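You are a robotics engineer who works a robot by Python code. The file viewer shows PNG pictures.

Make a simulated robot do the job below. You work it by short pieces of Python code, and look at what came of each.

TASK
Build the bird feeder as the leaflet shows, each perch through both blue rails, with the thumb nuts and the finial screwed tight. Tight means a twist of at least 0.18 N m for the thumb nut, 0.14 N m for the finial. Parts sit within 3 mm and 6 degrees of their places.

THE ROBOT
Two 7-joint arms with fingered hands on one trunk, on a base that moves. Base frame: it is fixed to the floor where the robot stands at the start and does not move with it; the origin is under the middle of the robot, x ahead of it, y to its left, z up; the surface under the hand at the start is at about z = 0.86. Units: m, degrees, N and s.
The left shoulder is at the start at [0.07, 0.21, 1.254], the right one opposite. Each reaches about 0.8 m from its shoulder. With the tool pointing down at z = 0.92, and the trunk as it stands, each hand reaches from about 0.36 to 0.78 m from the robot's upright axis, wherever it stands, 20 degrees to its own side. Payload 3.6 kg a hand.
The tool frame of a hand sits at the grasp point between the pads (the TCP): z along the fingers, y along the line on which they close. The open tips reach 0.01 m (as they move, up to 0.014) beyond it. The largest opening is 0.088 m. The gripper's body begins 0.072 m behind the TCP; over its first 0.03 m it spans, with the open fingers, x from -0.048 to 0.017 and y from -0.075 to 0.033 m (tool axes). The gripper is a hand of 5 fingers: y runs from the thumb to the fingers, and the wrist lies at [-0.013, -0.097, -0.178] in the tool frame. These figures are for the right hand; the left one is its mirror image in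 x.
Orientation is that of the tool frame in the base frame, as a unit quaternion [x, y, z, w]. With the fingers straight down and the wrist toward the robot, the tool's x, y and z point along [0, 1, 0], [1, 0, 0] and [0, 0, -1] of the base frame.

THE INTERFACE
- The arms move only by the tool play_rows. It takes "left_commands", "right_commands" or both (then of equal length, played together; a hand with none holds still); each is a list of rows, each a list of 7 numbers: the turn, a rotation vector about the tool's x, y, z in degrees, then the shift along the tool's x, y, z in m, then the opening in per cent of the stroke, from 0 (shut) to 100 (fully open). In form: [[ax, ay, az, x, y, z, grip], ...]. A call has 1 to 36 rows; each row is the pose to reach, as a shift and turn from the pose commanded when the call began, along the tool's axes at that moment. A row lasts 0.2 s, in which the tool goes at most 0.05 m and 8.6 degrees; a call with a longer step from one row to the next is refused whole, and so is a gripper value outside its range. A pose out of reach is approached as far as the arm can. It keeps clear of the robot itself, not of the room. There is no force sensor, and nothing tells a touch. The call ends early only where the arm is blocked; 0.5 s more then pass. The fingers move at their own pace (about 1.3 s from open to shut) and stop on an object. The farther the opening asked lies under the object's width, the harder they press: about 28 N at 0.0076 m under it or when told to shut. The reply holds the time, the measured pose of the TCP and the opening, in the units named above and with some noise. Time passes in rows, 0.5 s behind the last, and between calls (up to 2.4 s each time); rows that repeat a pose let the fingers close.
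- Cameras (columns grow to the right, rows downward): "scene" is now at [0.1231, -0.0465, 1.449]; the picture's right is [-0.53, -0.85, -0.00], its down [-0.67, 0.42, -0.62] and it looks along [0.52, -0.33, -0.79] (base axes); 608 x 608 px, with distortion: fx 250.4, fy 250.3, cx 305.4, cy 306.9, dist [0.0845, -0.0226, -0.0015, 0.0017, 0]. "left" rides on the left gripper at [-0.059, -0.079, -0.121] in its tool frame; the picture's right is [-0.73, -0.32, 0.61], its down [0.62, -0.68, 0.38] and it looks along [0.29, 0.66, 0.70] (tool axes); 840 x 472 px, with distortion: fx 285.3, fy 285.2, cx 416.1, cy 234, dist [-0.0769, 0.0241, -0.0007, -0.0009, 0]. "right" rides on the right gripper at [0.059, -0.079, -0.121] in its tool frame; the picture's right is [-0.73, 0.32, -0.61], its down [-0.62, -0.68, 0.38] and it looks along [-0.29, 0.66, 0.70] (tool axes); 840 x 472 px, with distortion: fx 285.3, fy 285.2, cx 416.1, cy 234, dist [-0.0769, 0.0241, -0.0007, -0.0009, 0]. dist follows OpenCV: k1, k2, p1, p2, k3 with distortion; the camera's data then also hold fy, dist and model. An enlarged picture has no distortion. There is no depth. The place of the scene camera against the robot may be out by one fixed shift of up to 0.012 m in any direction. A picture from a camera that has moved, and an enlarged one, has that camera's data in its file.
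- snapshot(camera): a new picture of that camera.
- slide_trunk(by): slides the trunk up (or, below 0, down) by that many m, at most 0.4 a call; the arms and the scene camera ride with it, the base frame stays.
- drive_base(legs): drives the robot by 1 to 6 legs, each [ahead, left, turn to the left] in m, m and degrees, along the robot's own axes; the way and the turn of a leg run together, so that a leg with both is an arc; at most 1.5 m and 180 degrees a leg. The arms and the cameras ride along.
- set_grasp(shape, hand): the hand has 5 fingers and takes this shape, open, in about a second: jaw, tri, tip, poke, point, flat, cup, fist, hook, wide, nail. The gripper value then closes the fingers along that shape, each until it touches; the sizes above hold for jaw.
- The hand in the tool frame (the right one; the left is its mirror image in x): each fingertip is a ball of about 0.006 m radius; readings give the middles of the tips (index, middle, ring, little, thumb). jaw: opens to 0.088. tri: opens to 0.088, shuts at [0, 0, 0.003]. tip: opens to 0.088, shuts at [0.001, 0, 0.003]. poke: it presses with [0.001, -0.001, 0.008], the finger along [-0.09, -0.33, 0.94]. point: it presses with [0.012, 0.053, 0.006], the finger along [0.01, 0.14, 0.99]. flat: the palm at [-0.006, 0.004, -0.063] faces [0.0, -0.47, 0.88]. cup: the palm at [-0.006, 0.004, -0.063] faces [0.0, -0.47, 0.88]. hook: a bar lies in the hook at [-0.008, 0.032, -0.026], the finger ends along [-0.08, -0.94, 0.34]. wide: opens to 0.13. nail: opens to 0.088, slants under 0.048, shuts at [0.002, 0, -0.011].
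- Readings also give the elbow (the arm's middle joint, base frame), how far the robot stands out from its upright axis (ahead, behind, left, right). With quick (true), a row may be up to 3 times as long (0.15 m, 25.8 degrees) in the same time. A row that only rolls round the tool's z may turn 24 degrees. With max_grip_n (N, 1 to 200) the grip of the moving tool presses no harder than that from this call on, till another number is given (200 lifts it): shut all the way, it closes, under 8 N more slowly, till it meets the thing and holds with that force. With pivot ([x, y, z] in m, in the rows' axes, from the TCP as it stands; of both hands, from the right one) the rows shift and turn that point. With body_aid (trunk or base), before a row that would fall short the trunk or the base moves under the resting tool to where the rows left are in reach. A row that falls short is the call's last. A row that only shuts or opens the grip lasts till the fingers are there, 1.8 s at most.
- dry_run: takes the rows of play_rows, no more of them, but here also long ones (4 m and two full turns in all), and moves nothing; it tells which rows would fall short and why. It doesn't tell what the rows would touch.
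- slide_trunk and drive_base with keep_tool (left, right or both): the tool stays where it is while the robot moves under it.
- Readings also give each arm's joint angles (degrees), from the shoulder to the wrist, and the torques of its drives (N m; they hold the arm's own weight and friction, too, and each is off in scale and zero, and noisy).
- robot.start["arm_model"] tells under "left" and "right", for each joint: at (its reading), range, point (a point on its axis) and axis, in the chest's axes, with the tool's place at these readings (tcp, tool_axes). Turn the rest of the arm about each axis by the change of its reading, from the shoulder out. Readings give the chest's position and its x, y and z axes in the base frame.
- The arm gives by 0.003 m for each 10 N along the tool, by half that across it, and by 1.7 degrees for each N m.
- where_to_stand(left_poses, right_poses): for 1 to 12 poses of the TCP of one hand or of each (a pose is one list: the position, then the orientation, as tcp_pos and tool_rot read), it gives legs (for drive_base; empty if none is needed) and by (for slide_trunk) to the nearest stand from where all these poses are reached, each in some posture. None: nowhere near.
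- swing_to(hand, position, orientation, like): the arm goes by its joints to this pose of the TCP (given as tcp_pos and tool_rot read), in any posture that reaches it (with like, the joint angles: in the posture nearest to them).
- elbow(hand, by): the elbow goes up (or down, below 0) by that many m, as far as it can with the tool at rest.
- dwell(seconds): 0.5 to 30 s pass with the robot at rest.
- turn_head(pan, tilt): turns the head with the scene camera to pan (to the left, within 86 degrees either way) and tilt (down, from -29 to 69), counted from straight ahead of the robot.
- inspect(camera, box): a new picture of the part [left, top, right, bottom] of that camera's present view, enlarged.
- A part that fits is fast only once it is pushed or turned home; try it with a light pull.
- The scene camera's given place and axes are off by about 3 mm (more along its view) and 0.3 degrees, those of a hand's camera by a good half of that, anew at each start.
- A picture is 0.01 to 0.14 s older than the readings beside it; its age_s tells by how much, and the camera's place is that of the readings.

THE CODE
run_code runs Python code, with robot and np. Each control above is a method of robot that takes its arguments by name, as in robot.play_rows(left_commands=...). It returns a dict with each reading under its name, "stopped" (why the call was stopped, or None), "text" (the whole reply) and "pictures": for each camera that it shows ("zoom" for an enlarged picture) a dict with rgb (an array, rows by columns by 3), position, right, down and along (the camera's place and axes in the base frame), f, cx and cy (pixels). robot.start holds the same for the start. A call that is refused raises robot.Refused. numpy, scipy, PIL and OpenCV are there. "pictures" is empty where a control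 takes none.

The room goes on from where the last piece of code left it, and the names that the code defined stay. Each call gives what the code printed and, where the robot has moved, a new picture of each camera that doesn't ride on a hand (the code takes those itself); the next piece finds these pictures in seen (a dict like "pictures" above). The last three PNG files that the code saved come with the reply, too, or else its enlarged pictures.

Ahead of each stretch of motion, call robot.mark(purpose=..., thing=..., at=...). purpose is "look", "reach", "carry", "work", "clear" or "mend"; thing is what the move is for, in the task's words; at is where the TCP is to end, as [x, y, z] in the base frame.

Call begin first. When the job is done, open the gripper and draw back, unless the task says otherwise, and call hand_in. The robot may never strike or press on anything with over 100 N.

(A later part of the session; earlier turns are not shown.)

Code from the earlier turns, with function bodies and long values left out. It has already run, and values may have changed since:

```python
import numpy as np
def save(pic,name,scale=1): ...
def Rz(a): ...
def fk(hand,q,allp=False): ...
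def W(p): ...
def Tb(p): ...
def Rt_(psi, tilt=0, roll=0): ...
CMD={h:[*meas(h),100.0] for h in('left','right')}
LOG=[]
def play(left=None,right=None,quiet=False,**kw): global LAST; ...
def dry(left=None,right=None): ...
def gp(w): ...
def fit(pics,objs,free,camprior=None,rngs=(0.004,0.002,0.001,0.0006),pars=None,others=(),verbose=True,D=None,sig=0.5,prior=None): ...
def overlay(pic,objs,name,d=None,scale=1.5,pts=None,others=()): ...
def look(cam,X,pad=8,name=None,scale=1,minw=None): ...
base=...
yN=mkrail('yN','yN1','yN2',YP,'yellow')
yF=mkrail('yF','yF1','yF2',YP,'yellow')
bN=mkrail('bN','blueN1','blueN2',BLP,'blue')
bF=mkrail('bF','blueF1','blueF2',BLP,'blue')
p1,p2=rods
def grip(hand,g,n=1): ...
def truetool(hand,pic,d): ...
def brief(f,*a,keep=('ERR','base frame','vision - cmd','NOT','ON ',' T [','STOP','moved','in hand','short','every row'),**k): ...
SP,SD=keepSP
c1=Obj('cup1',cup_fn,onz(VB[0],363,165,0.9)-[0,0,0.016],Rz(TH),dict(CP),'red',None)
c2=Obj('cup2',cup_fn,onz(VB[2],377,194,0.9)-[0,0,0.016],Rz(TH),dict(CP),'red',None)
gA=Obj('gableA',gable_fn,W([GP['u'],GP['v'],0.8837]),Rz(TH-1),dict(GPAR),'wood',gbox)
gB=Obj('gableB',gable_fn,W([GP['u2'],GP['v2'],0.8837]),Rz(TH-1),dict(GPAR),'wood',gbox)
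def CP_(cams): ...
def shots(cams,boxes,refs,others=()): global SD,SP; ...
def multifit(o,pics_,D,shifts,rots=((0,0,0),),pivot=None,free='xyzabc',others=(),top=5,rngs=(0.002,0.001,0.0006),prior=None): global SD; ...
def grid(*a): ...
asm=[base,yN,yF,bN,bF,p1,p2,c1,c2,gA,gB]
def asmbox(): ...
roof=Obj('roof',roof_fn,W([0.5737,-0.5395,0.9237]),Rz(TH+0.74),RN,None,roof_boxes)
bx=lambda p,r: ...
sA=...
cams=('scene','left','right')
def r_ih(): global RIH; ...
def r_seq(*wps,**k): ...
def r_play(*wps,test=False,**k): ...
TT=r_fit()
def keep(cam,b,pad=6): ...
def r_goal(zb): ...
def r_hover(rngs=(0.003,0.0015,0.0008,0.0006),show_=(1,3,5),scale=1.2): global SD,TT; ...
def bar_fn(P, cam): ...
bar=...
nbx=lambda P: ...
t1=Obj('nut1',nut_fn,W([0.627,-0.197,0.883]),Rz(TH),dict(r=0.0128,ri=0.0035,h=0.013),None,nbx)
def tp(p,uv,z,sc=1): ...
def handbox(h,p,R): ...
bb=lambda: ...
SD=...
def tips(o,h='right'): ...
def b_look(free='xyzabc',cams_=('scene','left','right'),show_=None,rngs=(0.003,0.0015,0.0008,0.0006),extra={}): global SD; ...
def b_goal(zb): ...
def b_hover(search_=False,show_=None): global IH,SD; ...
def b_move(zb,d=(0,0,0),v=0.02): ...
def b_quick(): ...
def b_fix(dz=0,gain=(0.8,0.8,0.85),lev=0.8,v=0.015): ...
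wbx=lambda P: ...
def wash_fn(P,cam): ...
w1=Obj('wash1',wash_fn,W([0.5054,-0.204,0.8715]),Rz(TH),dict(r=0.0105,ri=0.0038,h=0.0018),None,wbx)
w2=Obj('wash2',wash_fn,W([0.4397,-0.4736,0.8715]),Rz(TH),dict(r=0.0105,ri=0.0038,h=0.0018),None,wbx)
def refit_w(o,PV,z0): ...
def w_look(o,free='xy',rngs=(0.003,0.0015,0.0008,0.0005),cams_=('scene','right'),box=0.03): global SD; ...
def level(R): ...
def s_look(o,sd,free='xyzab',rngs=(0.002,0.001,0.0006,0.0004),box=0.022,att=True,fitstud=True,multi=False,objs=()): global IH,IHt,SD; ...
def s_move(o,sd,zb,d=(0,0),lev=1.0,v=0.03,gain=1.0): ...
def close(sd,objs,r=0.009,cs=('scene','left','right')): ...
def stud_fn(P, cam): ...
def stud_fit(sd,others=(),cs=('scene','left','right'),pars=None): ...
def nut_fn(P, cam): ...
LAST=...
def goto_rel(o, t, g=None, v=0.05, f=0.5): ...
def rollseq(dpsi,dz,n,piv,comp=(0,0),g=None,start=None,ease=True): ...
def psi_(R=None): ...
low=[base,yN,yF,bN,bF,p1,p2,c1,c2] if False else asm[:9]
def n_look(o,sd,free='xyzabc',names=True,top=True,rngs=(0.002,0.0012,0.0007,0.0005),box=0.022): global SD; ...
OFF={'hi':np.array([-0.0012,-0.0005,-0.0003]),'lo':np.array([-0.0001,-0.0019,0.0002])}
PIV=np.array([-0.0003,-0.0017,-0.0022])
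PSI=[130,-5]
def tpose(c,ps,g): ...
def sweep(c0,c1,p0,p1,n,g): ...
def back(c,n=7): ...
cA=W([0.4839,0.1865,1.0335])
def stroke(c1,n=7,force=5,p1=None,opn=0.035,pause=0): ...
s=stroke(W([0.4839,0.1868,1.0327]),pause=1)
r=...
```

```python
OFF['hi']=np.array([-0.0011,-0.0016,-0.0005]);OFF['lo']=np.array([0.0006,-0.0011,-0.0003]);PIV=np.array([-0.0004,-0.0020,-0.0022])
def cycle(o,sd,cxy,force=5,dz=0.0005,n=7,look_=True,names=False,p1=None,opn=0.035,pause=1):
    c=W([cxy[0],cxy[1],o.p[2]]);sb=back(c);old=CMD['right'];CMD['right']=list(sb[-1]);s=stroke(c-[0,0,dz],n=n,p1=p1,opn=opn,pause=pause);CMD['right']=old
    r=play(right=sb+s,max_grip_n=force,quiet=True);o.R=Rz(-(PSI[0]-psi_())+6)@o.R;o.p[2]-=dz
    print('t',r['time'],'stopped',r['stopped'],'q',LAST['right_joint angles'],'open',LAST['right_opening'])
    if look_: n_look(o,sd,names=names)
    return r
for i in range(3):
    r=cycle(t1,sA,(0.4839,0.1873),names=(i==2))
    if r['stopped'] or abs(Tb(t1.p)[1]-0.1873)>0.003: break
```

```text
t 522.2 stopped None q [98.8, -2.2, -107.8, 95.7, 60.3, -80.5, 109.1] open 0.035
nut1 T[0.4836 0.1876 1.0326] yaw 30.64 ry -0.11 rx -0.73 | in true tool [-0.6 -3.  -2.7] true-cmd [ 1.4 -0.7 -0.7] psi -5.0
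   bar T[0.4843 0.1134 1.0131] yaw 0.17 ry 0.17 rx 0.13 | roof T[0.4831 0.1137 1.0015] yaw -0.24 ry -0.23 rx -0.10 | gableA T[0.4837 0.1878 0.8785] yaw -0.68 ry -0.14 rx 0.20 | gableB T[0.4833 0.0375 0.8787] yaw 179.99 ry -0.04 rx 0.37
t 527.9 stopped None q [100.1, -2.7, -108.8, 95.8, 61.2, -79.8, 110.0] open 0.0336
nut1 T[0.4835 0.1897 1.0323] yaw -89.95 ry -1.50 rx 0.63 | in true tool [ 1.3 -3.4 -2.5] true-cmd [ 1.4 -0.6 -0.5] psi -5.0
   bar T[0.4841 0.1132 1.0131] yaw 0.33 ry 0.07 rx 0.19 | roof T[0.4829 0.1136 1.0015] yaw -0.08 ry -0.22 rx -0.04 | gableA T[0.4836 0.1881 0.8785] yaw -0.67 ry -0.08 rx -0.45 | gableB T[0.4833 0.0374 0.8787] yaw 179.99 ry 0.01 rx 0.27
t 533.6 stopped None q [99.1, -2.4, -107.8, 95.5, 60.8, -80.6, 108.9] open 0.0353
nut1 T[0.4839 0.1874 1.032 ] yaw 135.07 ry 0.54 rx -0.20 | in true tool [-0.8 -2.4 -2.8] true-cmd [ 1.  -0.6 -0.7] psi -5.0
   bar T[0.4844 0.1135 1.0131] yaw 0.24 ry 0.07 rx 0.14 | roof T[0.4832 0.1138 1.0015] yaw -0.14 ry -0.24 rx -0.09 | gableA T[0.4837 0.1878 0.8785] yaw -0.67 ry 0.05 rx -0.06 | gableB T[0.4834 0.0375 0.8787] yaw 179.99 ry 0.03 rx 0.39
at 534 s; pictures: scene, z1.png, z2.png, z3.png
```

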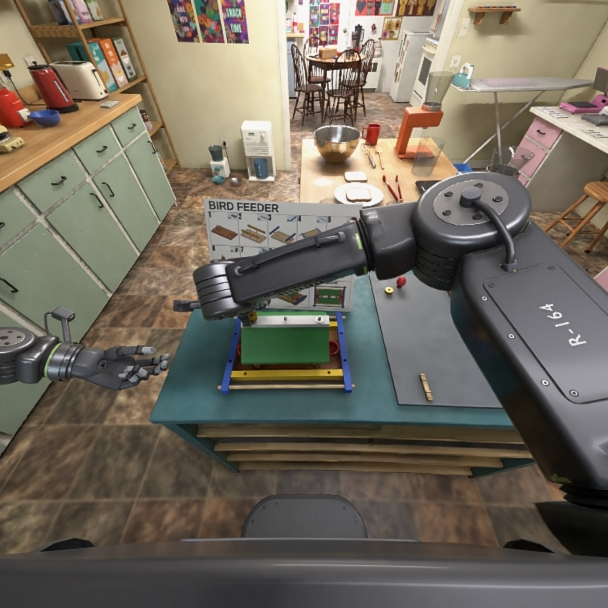

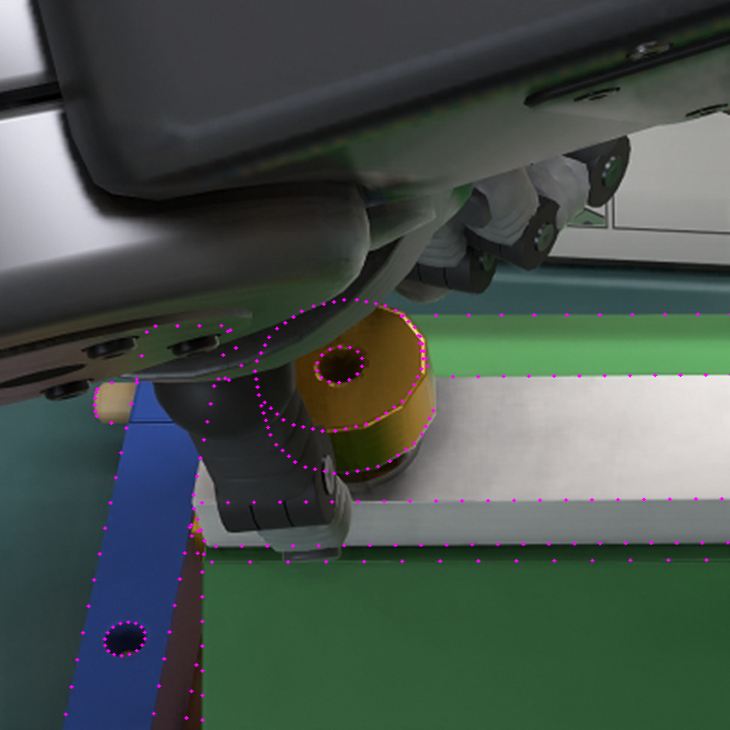

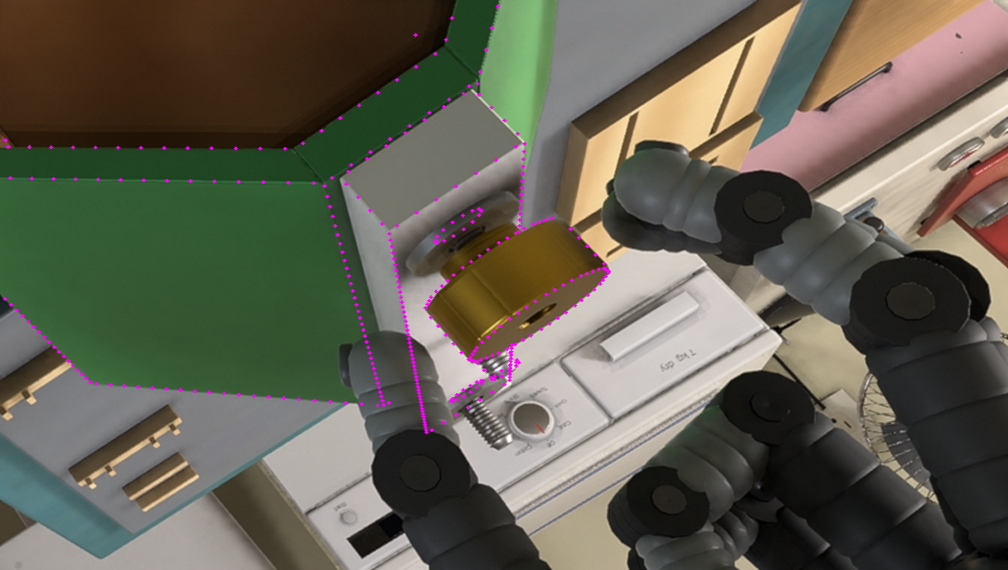

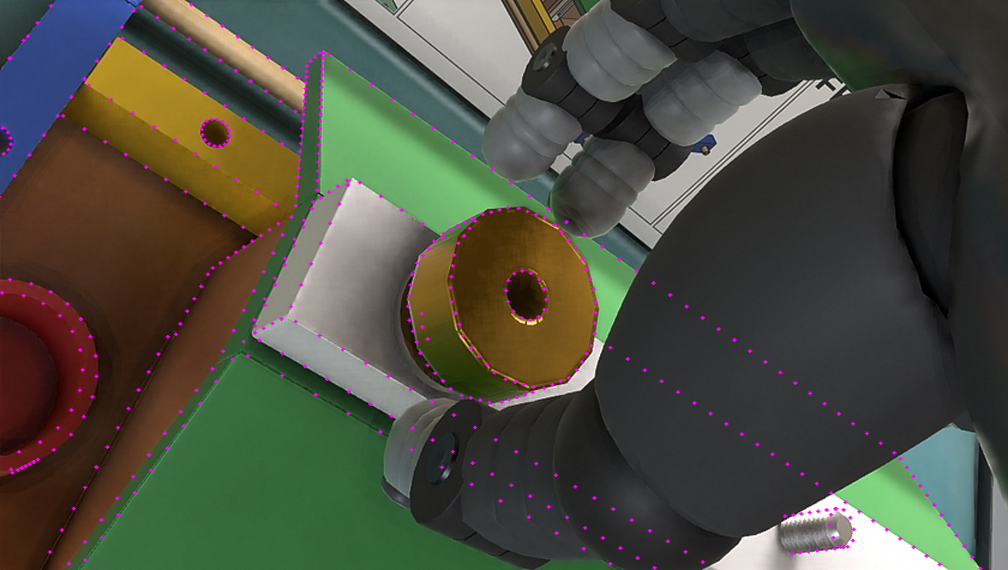

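```python
for i in range(5):
    r=cycle(t1,sA,(0.4838,0.1869),dz=0.00036,names=True)
    if r['stopped'] or abs(Tb(t1.p)[1]-0.1873)>0.003 or t1.p[2]<1.0303: break
```

```text
t 539.8 stopped None q [100.9, -2.9, -109.3, 95.9, 62.1, -79.4, 110.1] open 0.0347
nut1 T[0.4835 0.1877 1.0317] yaw -1.86 ry -0.54 rx -0.33 | in true tool [ 0.  -1.7 -2.4] true-cmd [ 0.  -0.7 -0.5] psi -5.0
   bar T[0.4842 0.1137 1.0129] yaw 0.45 ry 0.09 rx 0.23 | roof T[0.483  0.114  1.0015] yaw -0.01 ry -0.18 rx -0.11 | gableA T[0.4836 0.1878 0.8785] yaw -0.67 ry -0.00 rx 0.02 | gableB T[0.4834 0.0374 0.8787] yaw 179.99 ry -0.07 rx 0.41
t 545.8 stopped None q [99.2, -2.5, -108.3, 95.9, 60.4, -80.6, 109.6] open 0.0338
nut1 T[0.4838 0.1877 1.0312] yaw -133.65 ry 0.09 rx 0.84 | in true tool [ 0.2 -2.  -2.7] true-cmd [ 0.6 -0.9 -0.9] psi -5.0
   bar T[0.4843 0.1138 1.013 ] yaw 0.40 ry 0.10 rx 0.17 | roof T[0.4831 0.1141 1.0015] yaw 0.01 ry -0.20 rx -0.11 | gableA T[0.4837 0.1878 0.8785] yaw -0.67 ry 0.01 rx -0.07 | gableB T[0.4834 0.0375 0.8787] yaw 179.99 ry -0.14 rx 0.57
t 552.2 stopped None q [99.1, -2.3, -108.1, 96.0, 60.2, -80.5, 109.8] open 0.0334
nut1 T[0.4838 0.188  1.0309] yaw 89.12 ry 0.43 rx -0.54 | in true tool [ 0.2 -2.5 -2.7] true-cmd [ 1.1 -0.6 -0.8] psi -5.0
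   bar T[0.4844 0.1132 1.0131] yaw 0.33 ry 0.05 rx 0.12 | roof T[0.4832 0.1135 1.0015] yaw -0.02 ry -0.21 rx -0.11 | gableA T[0.4837 0.1878 0.8785] yaw -0.67 ry -0.01 rx -0.25 | gableB T[0.4834 0.0374 0.8787] yaw 179.99 ry 0.09 rx 0.52
t 558.4 stopped None q [100.8, -2.7, -109.3, 96.1, 61.7, -79.2, 110.2] open 0.0342
nut1 T[0.4838 0.1875 1.0305] yaw -41.28 ry -0.70 rx 0.10 | in true tool [ 0.1 -2.7 -2.3] true-cmd [ 1.3 -1.1 -0.4] psi -5.0
   bar T[0.4843 0.1135 1.0131] yaw 0.41 ry -0.00 rx 0.12 | roof T[0.4833 0.1139 1.0015] yaw 0.10 ry -0.12 rx -0.11 | gableA T[0.4838 0.1878 0.8785] yaw -0.67 ry -0.08 rx -0.23 | gableB T[0.4834 0.0374 0.8787] yaw 179.99 ry 0.11 rx 0.47
t 564.3 stopped None q [99.2, -2.4, -108.1, 95.8, 60.7, -80.6, 109.4] open 0.0352
nut1 T[0.483  0.1886 1.0302] yaw -159.97 ry 0.36 rx 0.75 | in true tool [ 0.8 -3.  -2.2] true-cmd [ 0.7 -0.6 -0.3] psi -5.0
   bar T[0.4841 0.1135 1.013 ] yaw 0.58 ry 0.08 rx 0.16 | roof T[0.483  0.1139 1.0015] yaw 0.25 ry -0.19 rx -0.07 | gableA T[0.4835 0.1878 0.8785] yaw -0.68 ry -0.28 rx -0.06 | gableB T[0.4834 0.0374 0.8787] yaw 179.99 ry 0.12 rx 0.50
at 564 s; pictures: scene, z1.png, z2.png, z3.png
```

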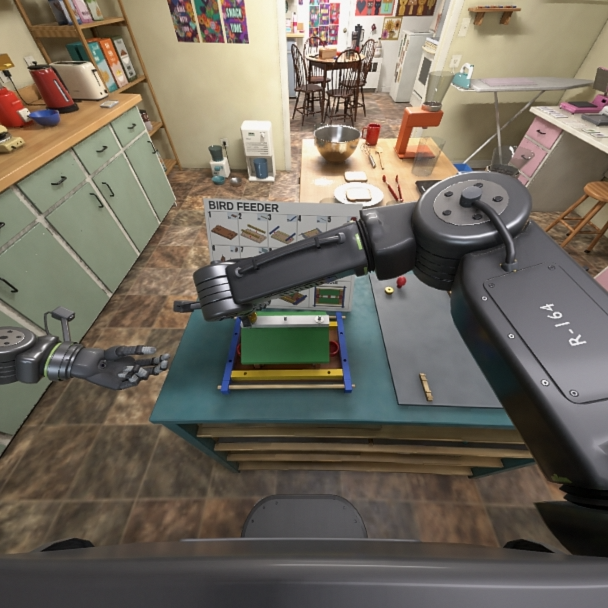

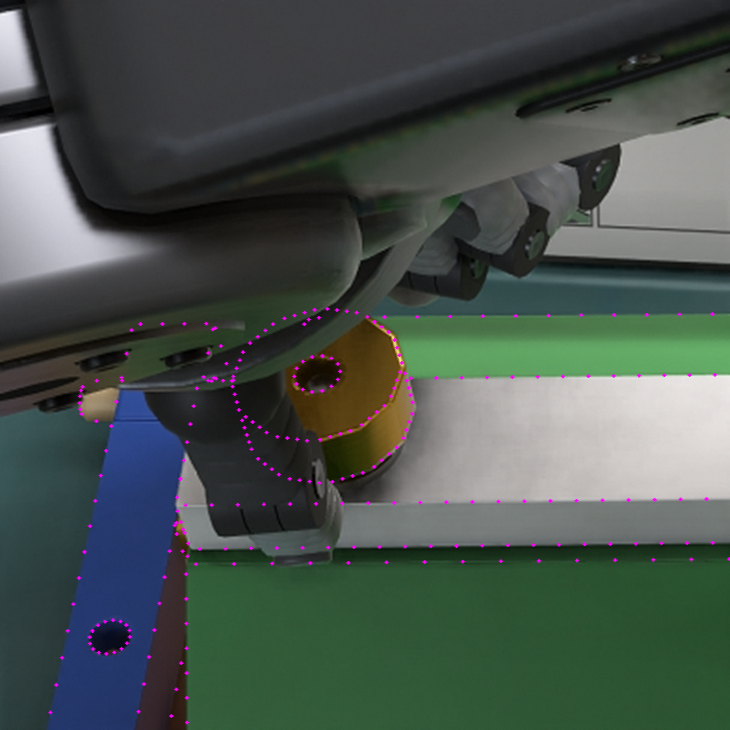

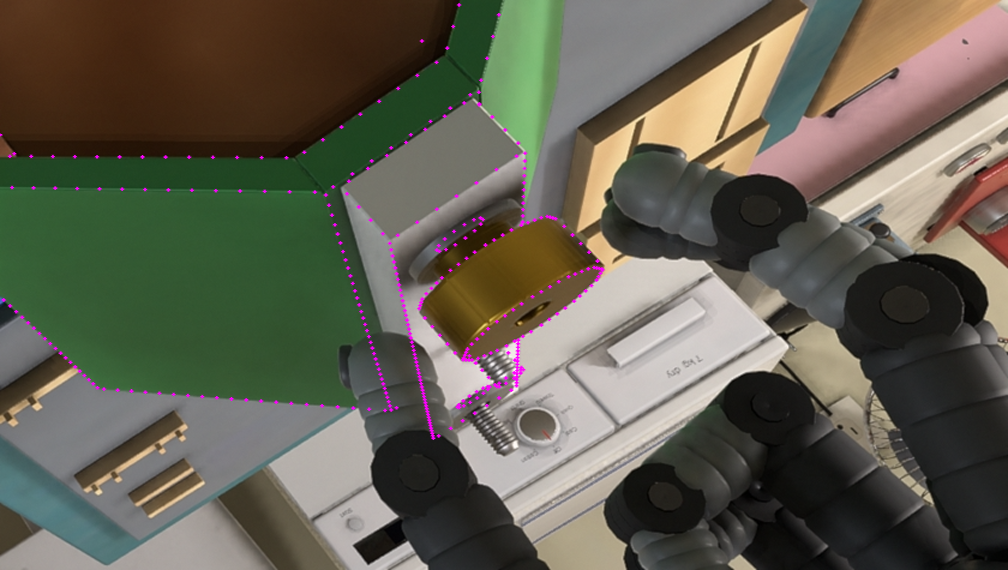

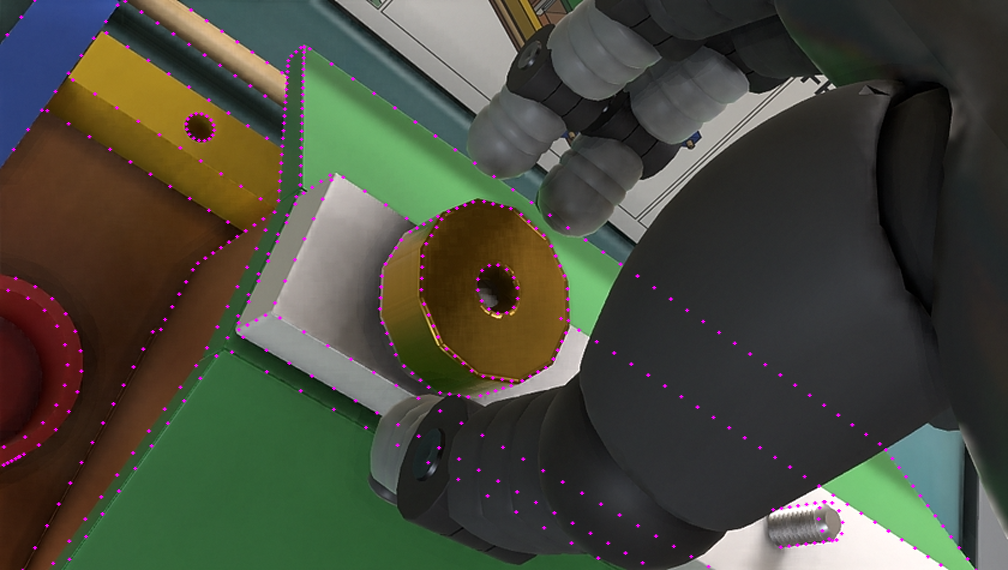

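```python
z=look('left',bx(t1.p-[0,0,0.012],0.012),pad=2);save(z,'z1.png',1.3)
r=robot.dry_run(right_commands=[[0,0,0,0,0,0,40]]);print(r.keys());r=robot.snapshot(camera='right');print(r.keys(),r['text'][:300])
print(np.array([l[0]['right_joint torques'] for l in LOG[-9:]]))
```

```text
dict_keys(['stopped', 'text', 'every row is in reach', 'right fingertips at the last pose, as now bent (base frame)', 'pictures'])
dict_keys(['stopped', 'text', 'taken', 'pictures']) taken
[[18.87  1.65  3.96 -1.06 -0.27 -0.11  0.01]
 [18.58  1.49  4.12 -1.   -0.28 -0.1   0.03]
 [18.73  1.66  3.96 -0.99 -0.32 -0.1   0.01]
 [18.61  1.37  4.07 -0.97 -0.32 -0.1   0.  ]
 [18.58  1.76  3.88 -1.19 -0.31 -0.11  0.02]
 [18.73  1.79  3.99 -0.98 -0.31 -0.13  0.01]
 [18.74  1.54  4.2  -1.06 -0.33 -0.12  0.  ]
 [18.73  1.85  3.92 -0.9  -0.3  -0.12  0.03]
 [18.71  1.45  4.03 -1.07 -0.28 -0.13  0.02]]
at 564 s; pictures: scene, z1.png
```

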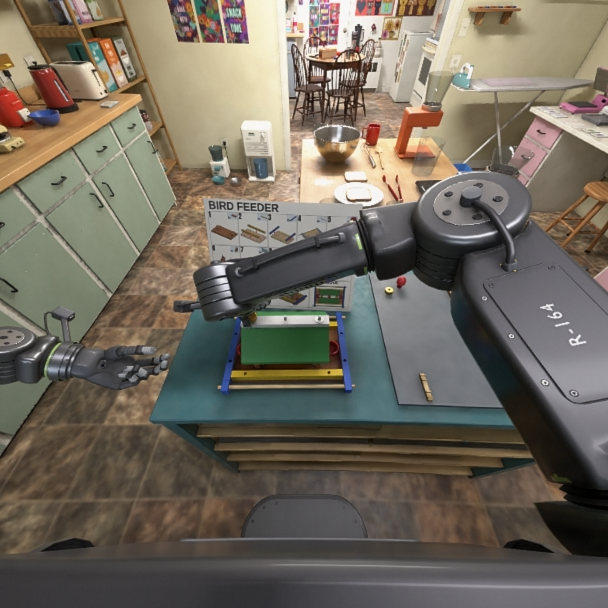

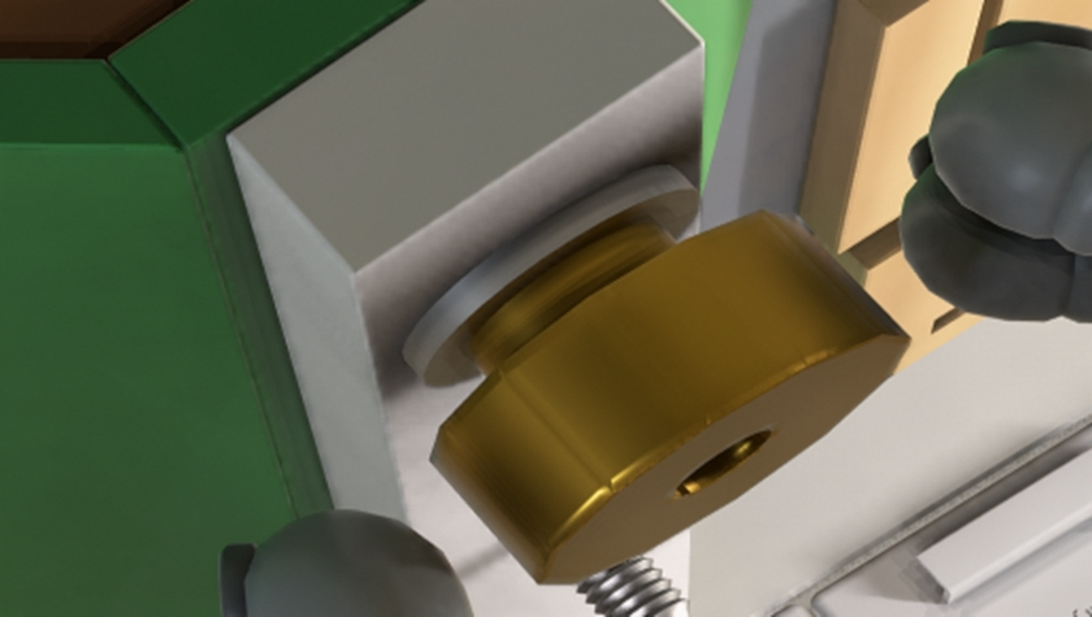

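```python
TQ0=np.array([l[0]['right_joint torques'] for l in LOG[-8:]]).mean(0);print(TQ0)
def wrench(tq0,r=None):
    r=r or LAST;q=np.array(r['right_joint angles']);p,R,pts,axs=fk('right',q,True);J=np.vstack([np.cross(axs,p-pts).T,axs.T]);dt=np.array(r['right_joint torques'])-tq0
    sg=np.array([0.25,0.25,0.15,0.12,0.025,0.02,0.018]);A=np.vstack([J.T/sg[:,None],np.diag([1/6,1/6,1/6,1/0.06,1/0.06,1/2])]);w=np.linalg.lstsq(A,np.r_[dt/sg,np.zeros(6)],rcond=None)[0]
    print('dtau',dt.round(2),'F',w[:3].round(1),'M',w[3:].round(3),'sdMz',np.sqrt(np.linalg.inv(A.T@A)[5,5]).round(3));return w
r=cycle(t1,sA,(0.4838,0.1869),dz=0.00036,names=True,opn=0);w=wrench(TQ0);print(LAST['right_fingertips'])
```

```text
[18.6762  1.6137  4.0213 -1.02   -0.3063 -0.1138  0.015 ]
t 569.1 stopped None q [99.2, -2.4, -108.2, 95.9, 60.5, -80.5, 109.7] open 0.0179
nut1 T[0.4836 0.1864 1.0301] yaw 70.49 ry -0.63 rx -0.33 | in true tool [-1.5 -2.1 -3. ] true-cmd [ 0.7 -0.5 -0.8] psi -5.0
   bar T[0.484  0.1121 1.0132] yaw 0.55 ry -0.06 rx 0.18 | roof T[0.4833 0.1125 1.0017] yaw 0.15 ry -0.11 rx -0.10 | gableA T[0.4835 0.1877 0.8785] yaw -0.68 ry 0.04 rx 0.58 | gableB T[0.4834 0.0374 0.8787] yaw 179.99 ry 0.11 rx 0.44
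dtau [-0.49  0.26  0.21  0.07 -0.01 -0.09  0.08] F [-0.2 -0.1  0.3] M [ 0.006 -0.047 -0.089] sdMz 0.037
[[0.0085, 0.0109, 0.0038], [-0.0083, 0.015, 0.0033], [-0.0203, -0.0051, -0.0538], [-0.0307, -0.006, -0.0573], [-0.0005, -0.0177, 0.0023]]
at 569 s; pictures: scene, z1.png, z2.png, z3.png
```

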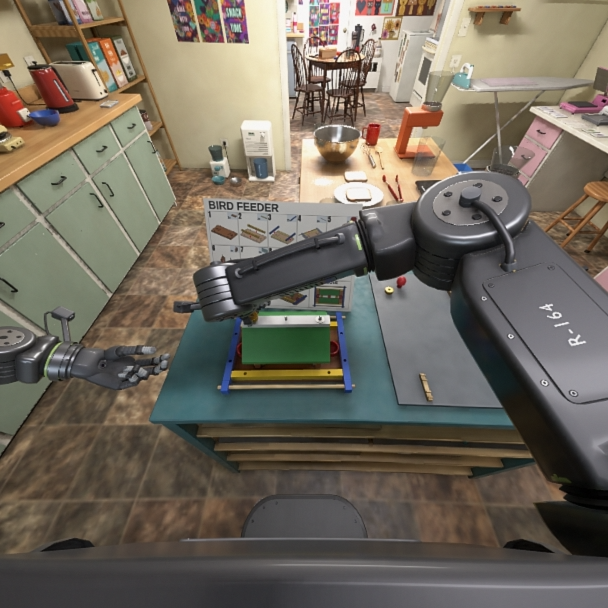

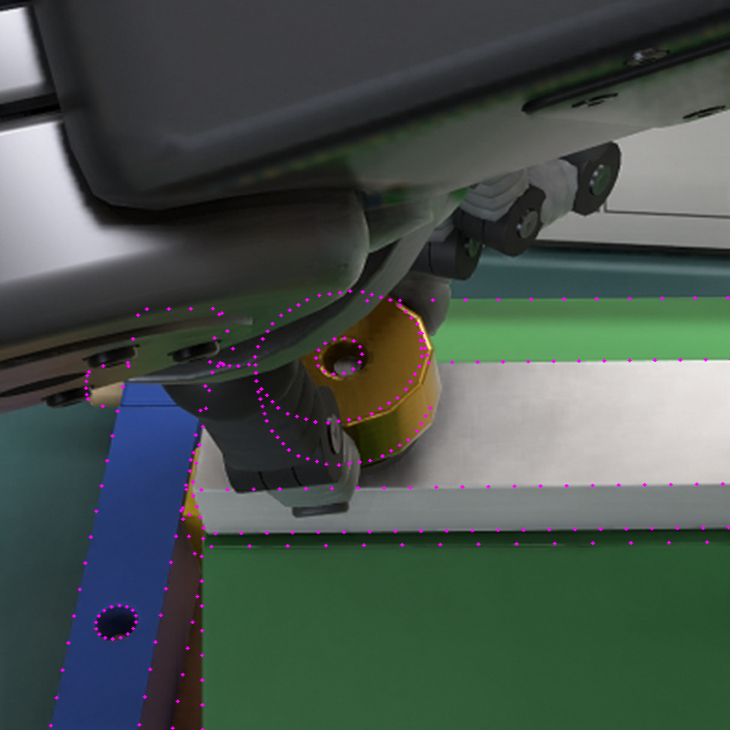

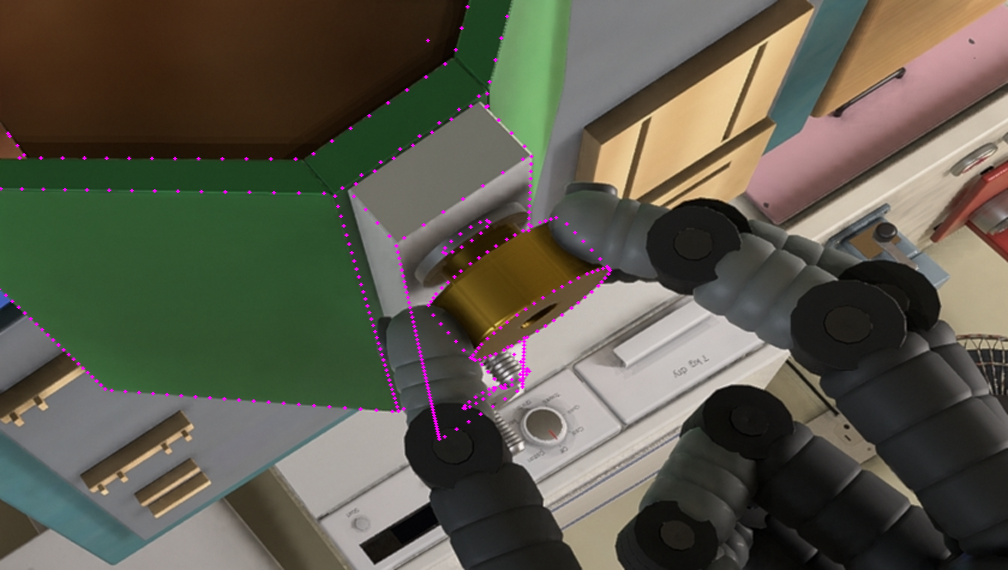

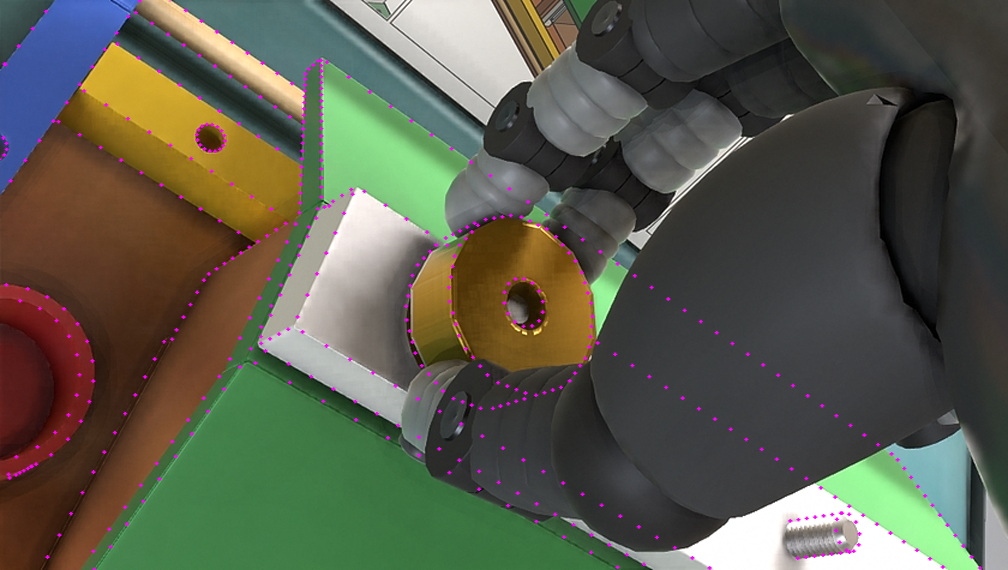

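```python
def backto(c,ps,n=None):
    P,R,g=CMD['right'];p0=psi_();n=n or int(np.ceil(abs(ps-p0)/21))+1;s=sweep(c,c,p0,ps,n,g);d=P-tpose(c,p0,g)[0]
    return [(p+d*max(0,1-(i+1)/min(3,n)),R_,g_) for i,(p,R_,g_) in enumerate(s)]
tqg=np.array(LAST['right_joint torques'])
r=play(right=grip('right',gp(0.035),1),quiet=True);print(tqg-np.array(LAST['right_joint torques']));n_look(t1,sA,names=False)
r=play(right=backto(W([0.4837,0.1866,1.030]),70),quiet=True);n_look(t1,sA);TQ1=np.array(LAST['right_joint torques']);print(TQ1)
```

```text
[-0.47  0.27  0.25 -0.12  0.01 -0.08  0.04]
nut1 T[0.4833 0.1873 1.0299] yaw 80.47 ry 0.12 rx -0.61 | in true tool [-0.5 -2.5 -2.6] true-cmd [ 0.6 -0.6 -0.6] psi -5.0
   bar T[0.484  0.1134 1.0131] yaw 0.54 ry 0.09 rx 0.14 | roof T[0.4831 0.1138 1.0015] yaw 0.19 ry -0.16 rx -0.07 | gableA T[0.4834 0.1877 0.8785] yaw -0.68 ry -0.04 rx 0.23 | gableB T[0.4834 0.0374 0.8787] yaw 179.99 ry 0.10 rx 0.57
nut1 T[0.4832 0.1872 1.03  ] yaw 82.29 ry -0.06 rx -1.82 | in true tool [-0.5 -3.3 -3. ] true-cmd [-0.5  0.4 -1.2] psi 70.0
   bar T[0.4838 0.1133 1.0134] yaw 0.41 ry 0.02 rx -0.10 | roof T[0.4829 0.1138 1.0015] yaw 0.16 ry -0.26 rx -0.17 | gableA T[0.4834 0.1878 0.8785] yaw -0.68 ry -0.18 rx 0.18 | gableB T[0.4834 0.0374 0.8787] yaw 179.99 ry 0.15 rx 0.53
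[19.2   1.62  4.43 -1.15 -0.03  0.35 -0.01]
at 572 s; pictures: scene, z1.png, z2.png, z3.png
```

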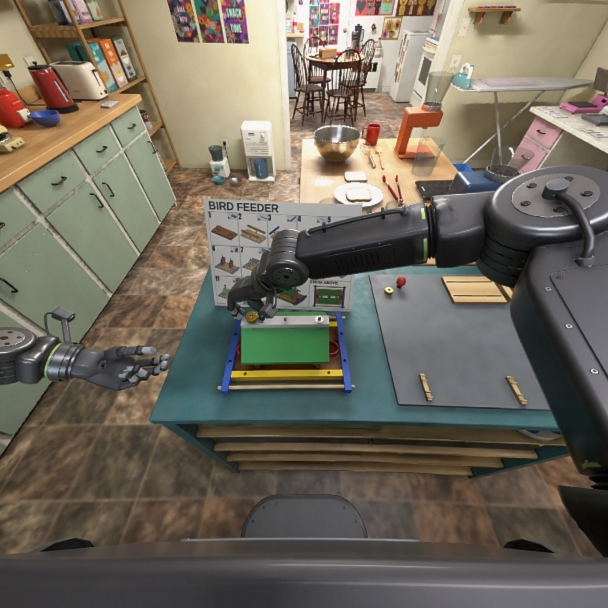

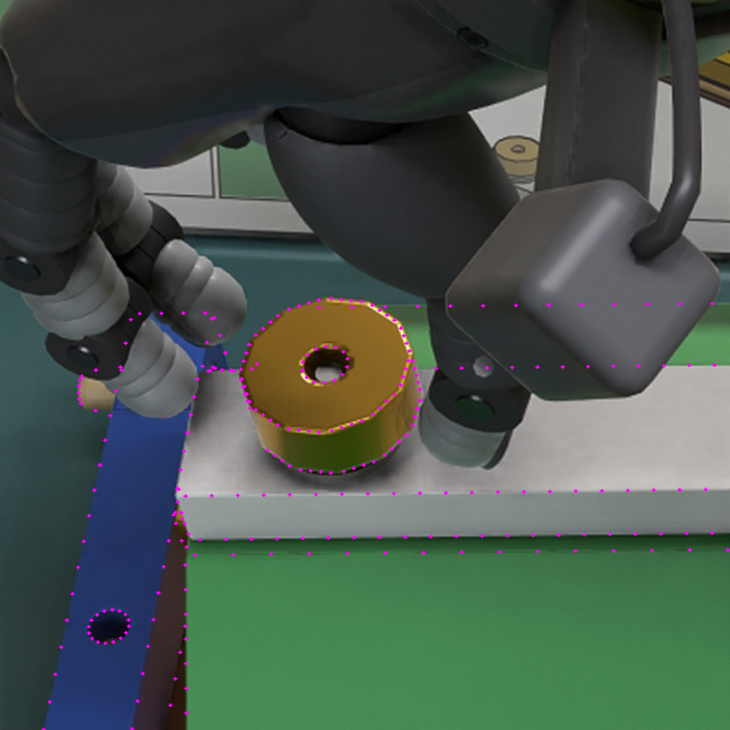

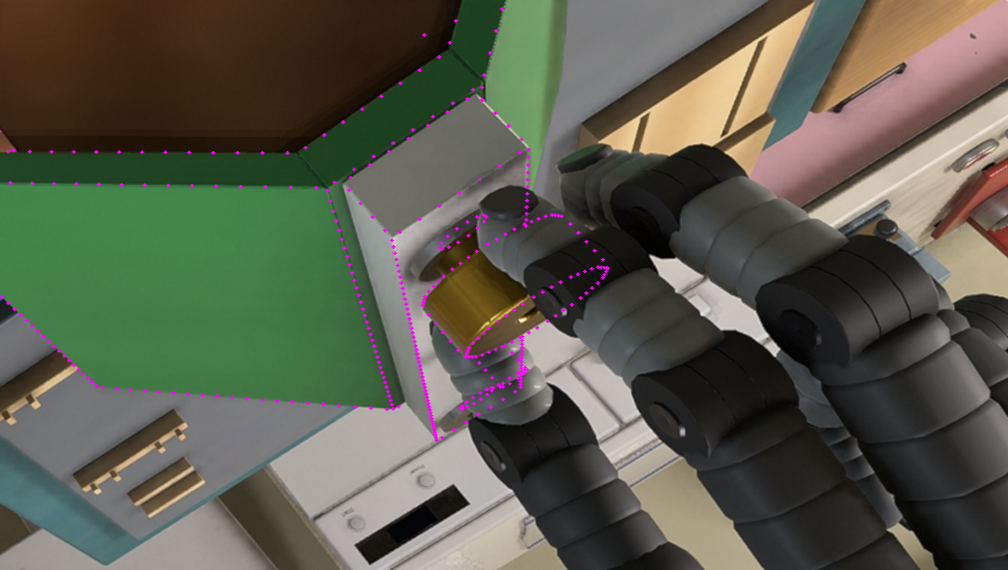

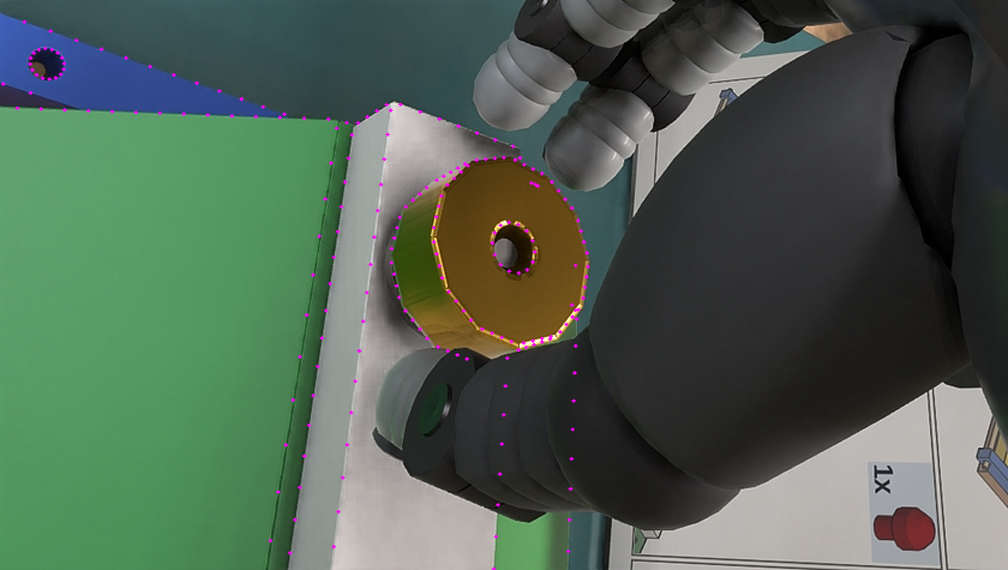

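```python
def twist(o,sd,dpsi,n=3,tq0=None,piv=(-0.0004,-0.0022),comp=(0,0),names=True,force=None,guess=0.5):
    s=rollseq(dpsi,0,n,piv,comp=comp,g=0,ease=False);kw={} if force is None else dict(max_grip_n=force)
    r=play(right=s,quiet=True,**kw);o.R=Rz(dpsi*guess)@o.R
    n_look2(o,sd,names);print('opening',LAST['right_opening'],'tips',LAST['right_fingertips'][0],LAST['right_fingertips'][1],LAST['right_fingertips'][4],'tq',LAST['right_joint torques'])
    if tq0 is not None: return wrench(tq0)
def n_look2(o,sd,names=True,free='xyzc'):
    global SD
    n_look(o,sd,free=free,names=False)
    use=[SP[0],SP[2],SP[4]];SD_=SD
    brief(multifit,o,use,SD,grid([-.0007,0,.0007],[-.0007,0,.0007],[0]),grid([0],[0],[-12,-8,-4,0,4,8,12]),free=free,others=asm,rngs=(0.001,0.0006,0.0004),keep=('scores',));SD=SD_
    if names:
        for j,i in enumerate((0,2,4)): overlay(SP[i][0],[o]+asm,f'z{j+1}.png',SD[SP[i][1]],scale=1.2)
t1.R=level(t1.R)
P,R,g=CMD['right'];r=play(right=[(P+R@np.array([0,-0.0012,-0.0004]),R,g)],quiet=True)
r=play(right=grip('right',0,1),max_grip_n=16,quiet=True);n_look2(t1,sA,False);TQ2=np.array(LAST['right_joint torques']);print(TQ2-TQ1,LAST['right_opening'])
w=twist(t1,sA,-20,tq0=TQ1)
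```

```text
nut1 T[0.4822 0.1879 1.0302] yaw 83.13 ry 0.00 rx 0.00 | in true tool [ 0.5 -1.1 -2.6] true-cmd [-0.9 -0.1 -1. ] psi 70.0
   bar T[0.4834 0.1138 1.0133] yaw 0.96 ry -0.32 rx 0.22 | roof T[0.4823 0.1142 1.0018] yaw 0.52 ry -0.48 rx -0.10 | gableA T[0.4834 0.1877 0.8785] yaw -0.68 ry -0.57 rx 0.18 | gableB T[0.4834 0.0374 0.8787] yaw 179.99 ry 0.16 rx 0.43
nut1 T[0.4822 0.1879 1.0302] yaw 83.71 ry 0.00 rx 0.00 scores [167, 167, 164, 160, 166]
[ 2.37 -0.07  0.62  0.49 -0.03  0.11  0.04] 0.018
nut1 T[0.4836 0.1877 1.0306] yaw 68.87 ry 0.00 rx 0.00 | in true tool [-0.  -1.  -2.1] true-cmd [-0.5 -0.1 -0.2] psi 50.0
   bar T[0.484  0.1135 1.0138] yaw 0.31 ry 0.26 rx 0.23 | roof T[0.4832 0.114  1.002 ] yaw 0.10 ry -0.05 rx 0.14 | gableA T[0.4834 0.1879 0.8785] yaw -0.68 ry 0.11 rx -0.06 | gableB T[0.4834 0.0374 0.8787] yaw 179.99 ry 0.17 rx 0.42
nut1 T[0.4837 0.1877 1.0307] yaw 71.82 ry 0.00 rx 0.00 scores [111, 121, 122, 114, 120]
opening 0.0176 tips [0.0071, 0.0146, 0.0036] [-0.0071, 0.0137, 0.0034] [-0.0004, -0.0159, 0.0022] tq [21.6, 0.65, 5.0, -1.13, -0.27, 0.28, 0.13]
dtau [ 2.4  -0.97  0.57  0.02 -0.24 -0.07  0.14] F [-0.4  0.2  2.6] M [-0.107 -0.236 -0.293] sdMz 0.036
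at 577 s; pictures: scene, z1.png, z2.png, z3.png
```

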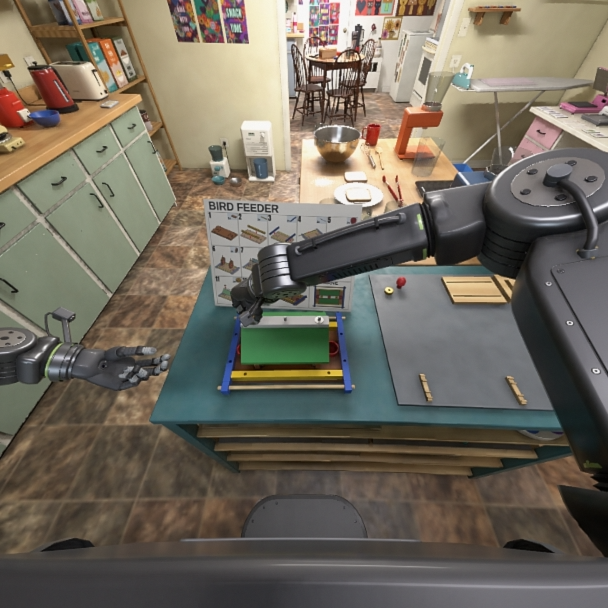

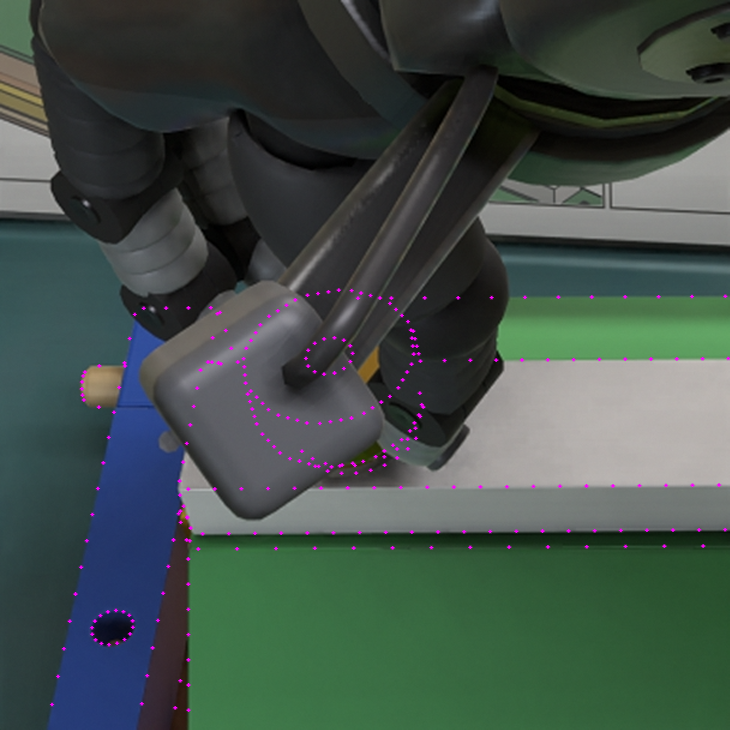

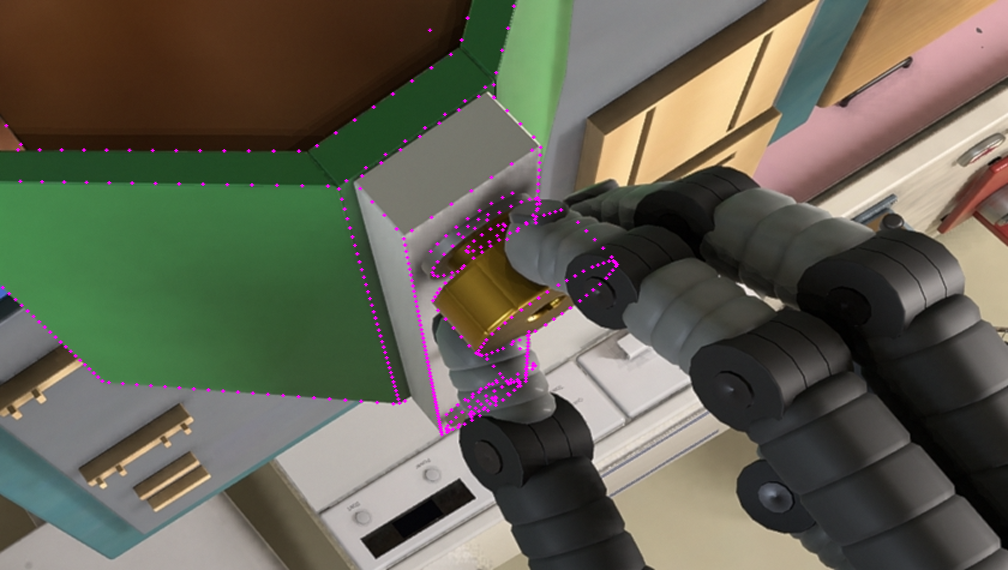

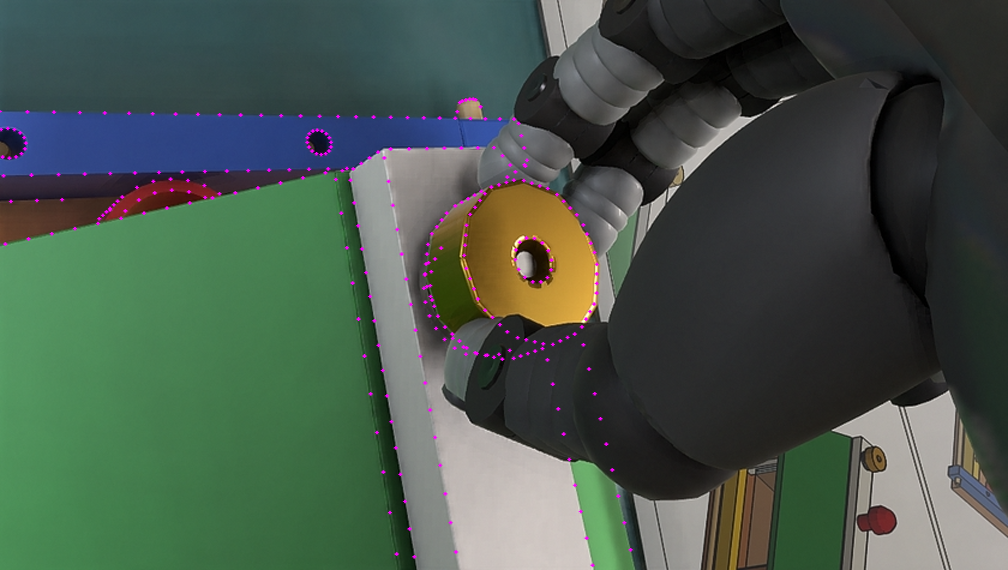

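```python
def feats(q):
    p,R,pts,axs=fk('right',np.array(q,float),True);g=np.array([0,0,1.]);F=[]
    for j in range(7):
        f=[axs[j]@np.cross(p-pts[j],g)]+[axs[j]@np.cross(R[:,k],g) for k in range(3)]
        for i in range(j,6):
            e2=axs[i+1];f+=[axs[j]@np.cross(v,g) for v in(pts[i+1]-pts[j],axs[i],e2,np.cross(axs[i],e2))]
        F.append(np.array(f+[1.]))
    return F
rows=[];prev=None
for r_,c_ in LOG[:-3]:
    q=np.array(r_['right_joint angles'])
    if prev is not None:
        dq=q-prev[0];sg=np.where(np.abs(dq)>0.6,np.sign(dq),prev[1])
    else: sg=np.zeros(7)
    prev=(q,sg);rows.append((q,sg,np.array(r_['right_joint torques']),feats(q)))
print(len(rows));GM=[]
for j in range(7):
    X=np.array([np.r_[r_[3][j],r_[1][j]] for r_ in rows]);y=np.array([r_[2][j] for r_ in rows]);w=np.ones(len(y))
    for it in range(20):
        b=np.linalg.solve(X.T@(w[:,None]*X)+1e-5*np.eye(X.shape[1]),X.T@(w*y));e=y-X@b;s_=1.48*np.median(np.abs(e));w=1/(1+(e/(1.5*s_))**2)
    GM.append(b);print(j+1,'sd',s_.round(3),'friction',b[-1].round(3),'offset',b[-2].round(3),'last res',e[-12:].round(2))
def tq_free(q,sg): F=feats(q);return np.array([np.r_[F[j],sg[j]]@GM[j] for j in range(7)])
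```

```text
229
1 sd 0.644 friction 0.121 offset -0.878 last res [ 0.25  0.14  0.11  0.18 -0.    0.34  0.34  0.14  0.31 -0.21  0.25 -0.6 ]
2 sd 0.702 friction 0.098 offset 0.034 last res [0.1  0.18 0.14 0.01 0.11 0.41 0.18 0.22 0.08 0.5  0.23 0.52]
3 sd 0.148 friction 0.035 offset -0.059 last res [-0.05  0.   -0.04 -0.04 -0.09 -0.1   0.09 -0.06 -0.07  0.13 -0.12  0.04]
4 sd 0.272 friction 0.033 offset -0.119 last res [ 0.   -0.06  0.06  0.   -0.08 -0.01 -0.1   0.2  -0.1   0.02  0.14 -0.14]
5 sd 0.048 friction -0.003 offset -0.02 last res [ 0.04  0.03 -0.   -0.    0.01  0.   -0.01  0.02  0.03 -0.01 -0.02  0.02]
6 sd 0.057 friction 0.003 offset 0.038 last res [ 0.01  0.02  0.02  0.02  0.01 -0.01  0.   -0.   -0.01 -0.08  0.    0.02]
7 sd 0.052 friction 0.006 offset -0.011 last res [-0.02  0.   -0.02 -0.01 -0.01 -0.02 -0.03  0.    0.01  0.08  0.04 -0.02]
at 577 s; pictures: none, as the robot has not moved
```

```python
def load(r=None):
    r=r or LAST;q=np.array(r['right_joint angles']);p,R,pts,axs=fk('right',q,True);J=np.vstack([np.cross(axs,p-pts).T,axs.T]);dt=np.array(r['right_joint torques'])-tq_free(q,np.zeros(7))
    sg=np.array([0.6,0.6,0.15,0.27,0.048,0.055,0.045]);A=np.vstack([J.T/sg[:,None],np.diag([1/5,1/5,1/5,1/0.1,1/0.1,1/2])]);w=np.linalg.lstsq(A,np.r_[dt/sg,np.zeros(6)],rcond=None)[0]
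    print('dtau',dt.round(2),'F',w[:3].round(1),'M',w[3:].round(3),'sdMz',np.sqrt(np.linalg.inv(A.T@A)[5,5]).round(3));return w
load()
def twist(o,sd,dpsi,n=3,dz=0,piv=(-0.0002,-0.0013),comp=(0,0),names=True,force=None,guess=0.5):
    s=rollseq(dpsi,dz,n,piv,comp=comp,g=0,ease=False);kw={} if force is None else dict(max_grip_n=force)
    r=play(right=s,quiet=True,**kw);o.R=Rz(dpsi*guess)@o.R
    n_look2(o,sd,names);print('opening',LAST['right_opening'],'tips',LAST['right_fingertips'][0],LAST['right_fingertips'][1],LAST['right_fingertips'][4],'tq',LAST['right_joint torques']);return load()
w=twist(t1,sA,-20,dz=-0.0012,comp=(0,-0.0003))
```

```text
dtau [ 2.46 -0.74  0.71 -0.01 -0.1   0.1   0.11] F [-0.1  0.2  2. ] M [-0.016 -0.059 -0.123] sdMz 0.074
nut1 T[0.4833 0.1881 1.0299] yaw 63.50 ry 0.00 rx 0.00 | in true tool [ 0.7 -1.2 -2.5] true-cmd [-0.3  0.1  0.1] psi 30.0
   bar T[0.4838 0.114  1.0133] yaw 0.35 ry 0.23 rx 0.02 | roof T[0.4832 0.1144 1.0017] yaw 0.07 ry -0.08 rx -0.16 | gableA T[0.4833 0.1881 0.8785] yaw -0.68 ry 0.11 rx -0.22 | gableB T[0.4834 0.0374 0.8787] yaw 179.99 ry 0.11 rx 0.53
nut1 T[0.4833 0.1882 1.0299] yaw 74.16 ry 0.00 rx 0.00 scores [147, 146, 146, 146, 135]
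opening 0.0175 tips [0.0071, 0.0146, 0.0036] [-0.0079, 0.0131, 0.0037] [0.0, -0.0162, 0.002] tq [19.14, 0.94, 4.47, -1.39, -0.31, 0.03, 0.01]
dtau [ 0.35 -0.64  0.27 -0.25 -0.05 -0.02 -0.01] F [0.1 0.1 0.8] M [-0.039  0.005 -0.012] sdMz 0.072
at 578 s; pictures: scene, z1.png, z2.png, z3.png
```

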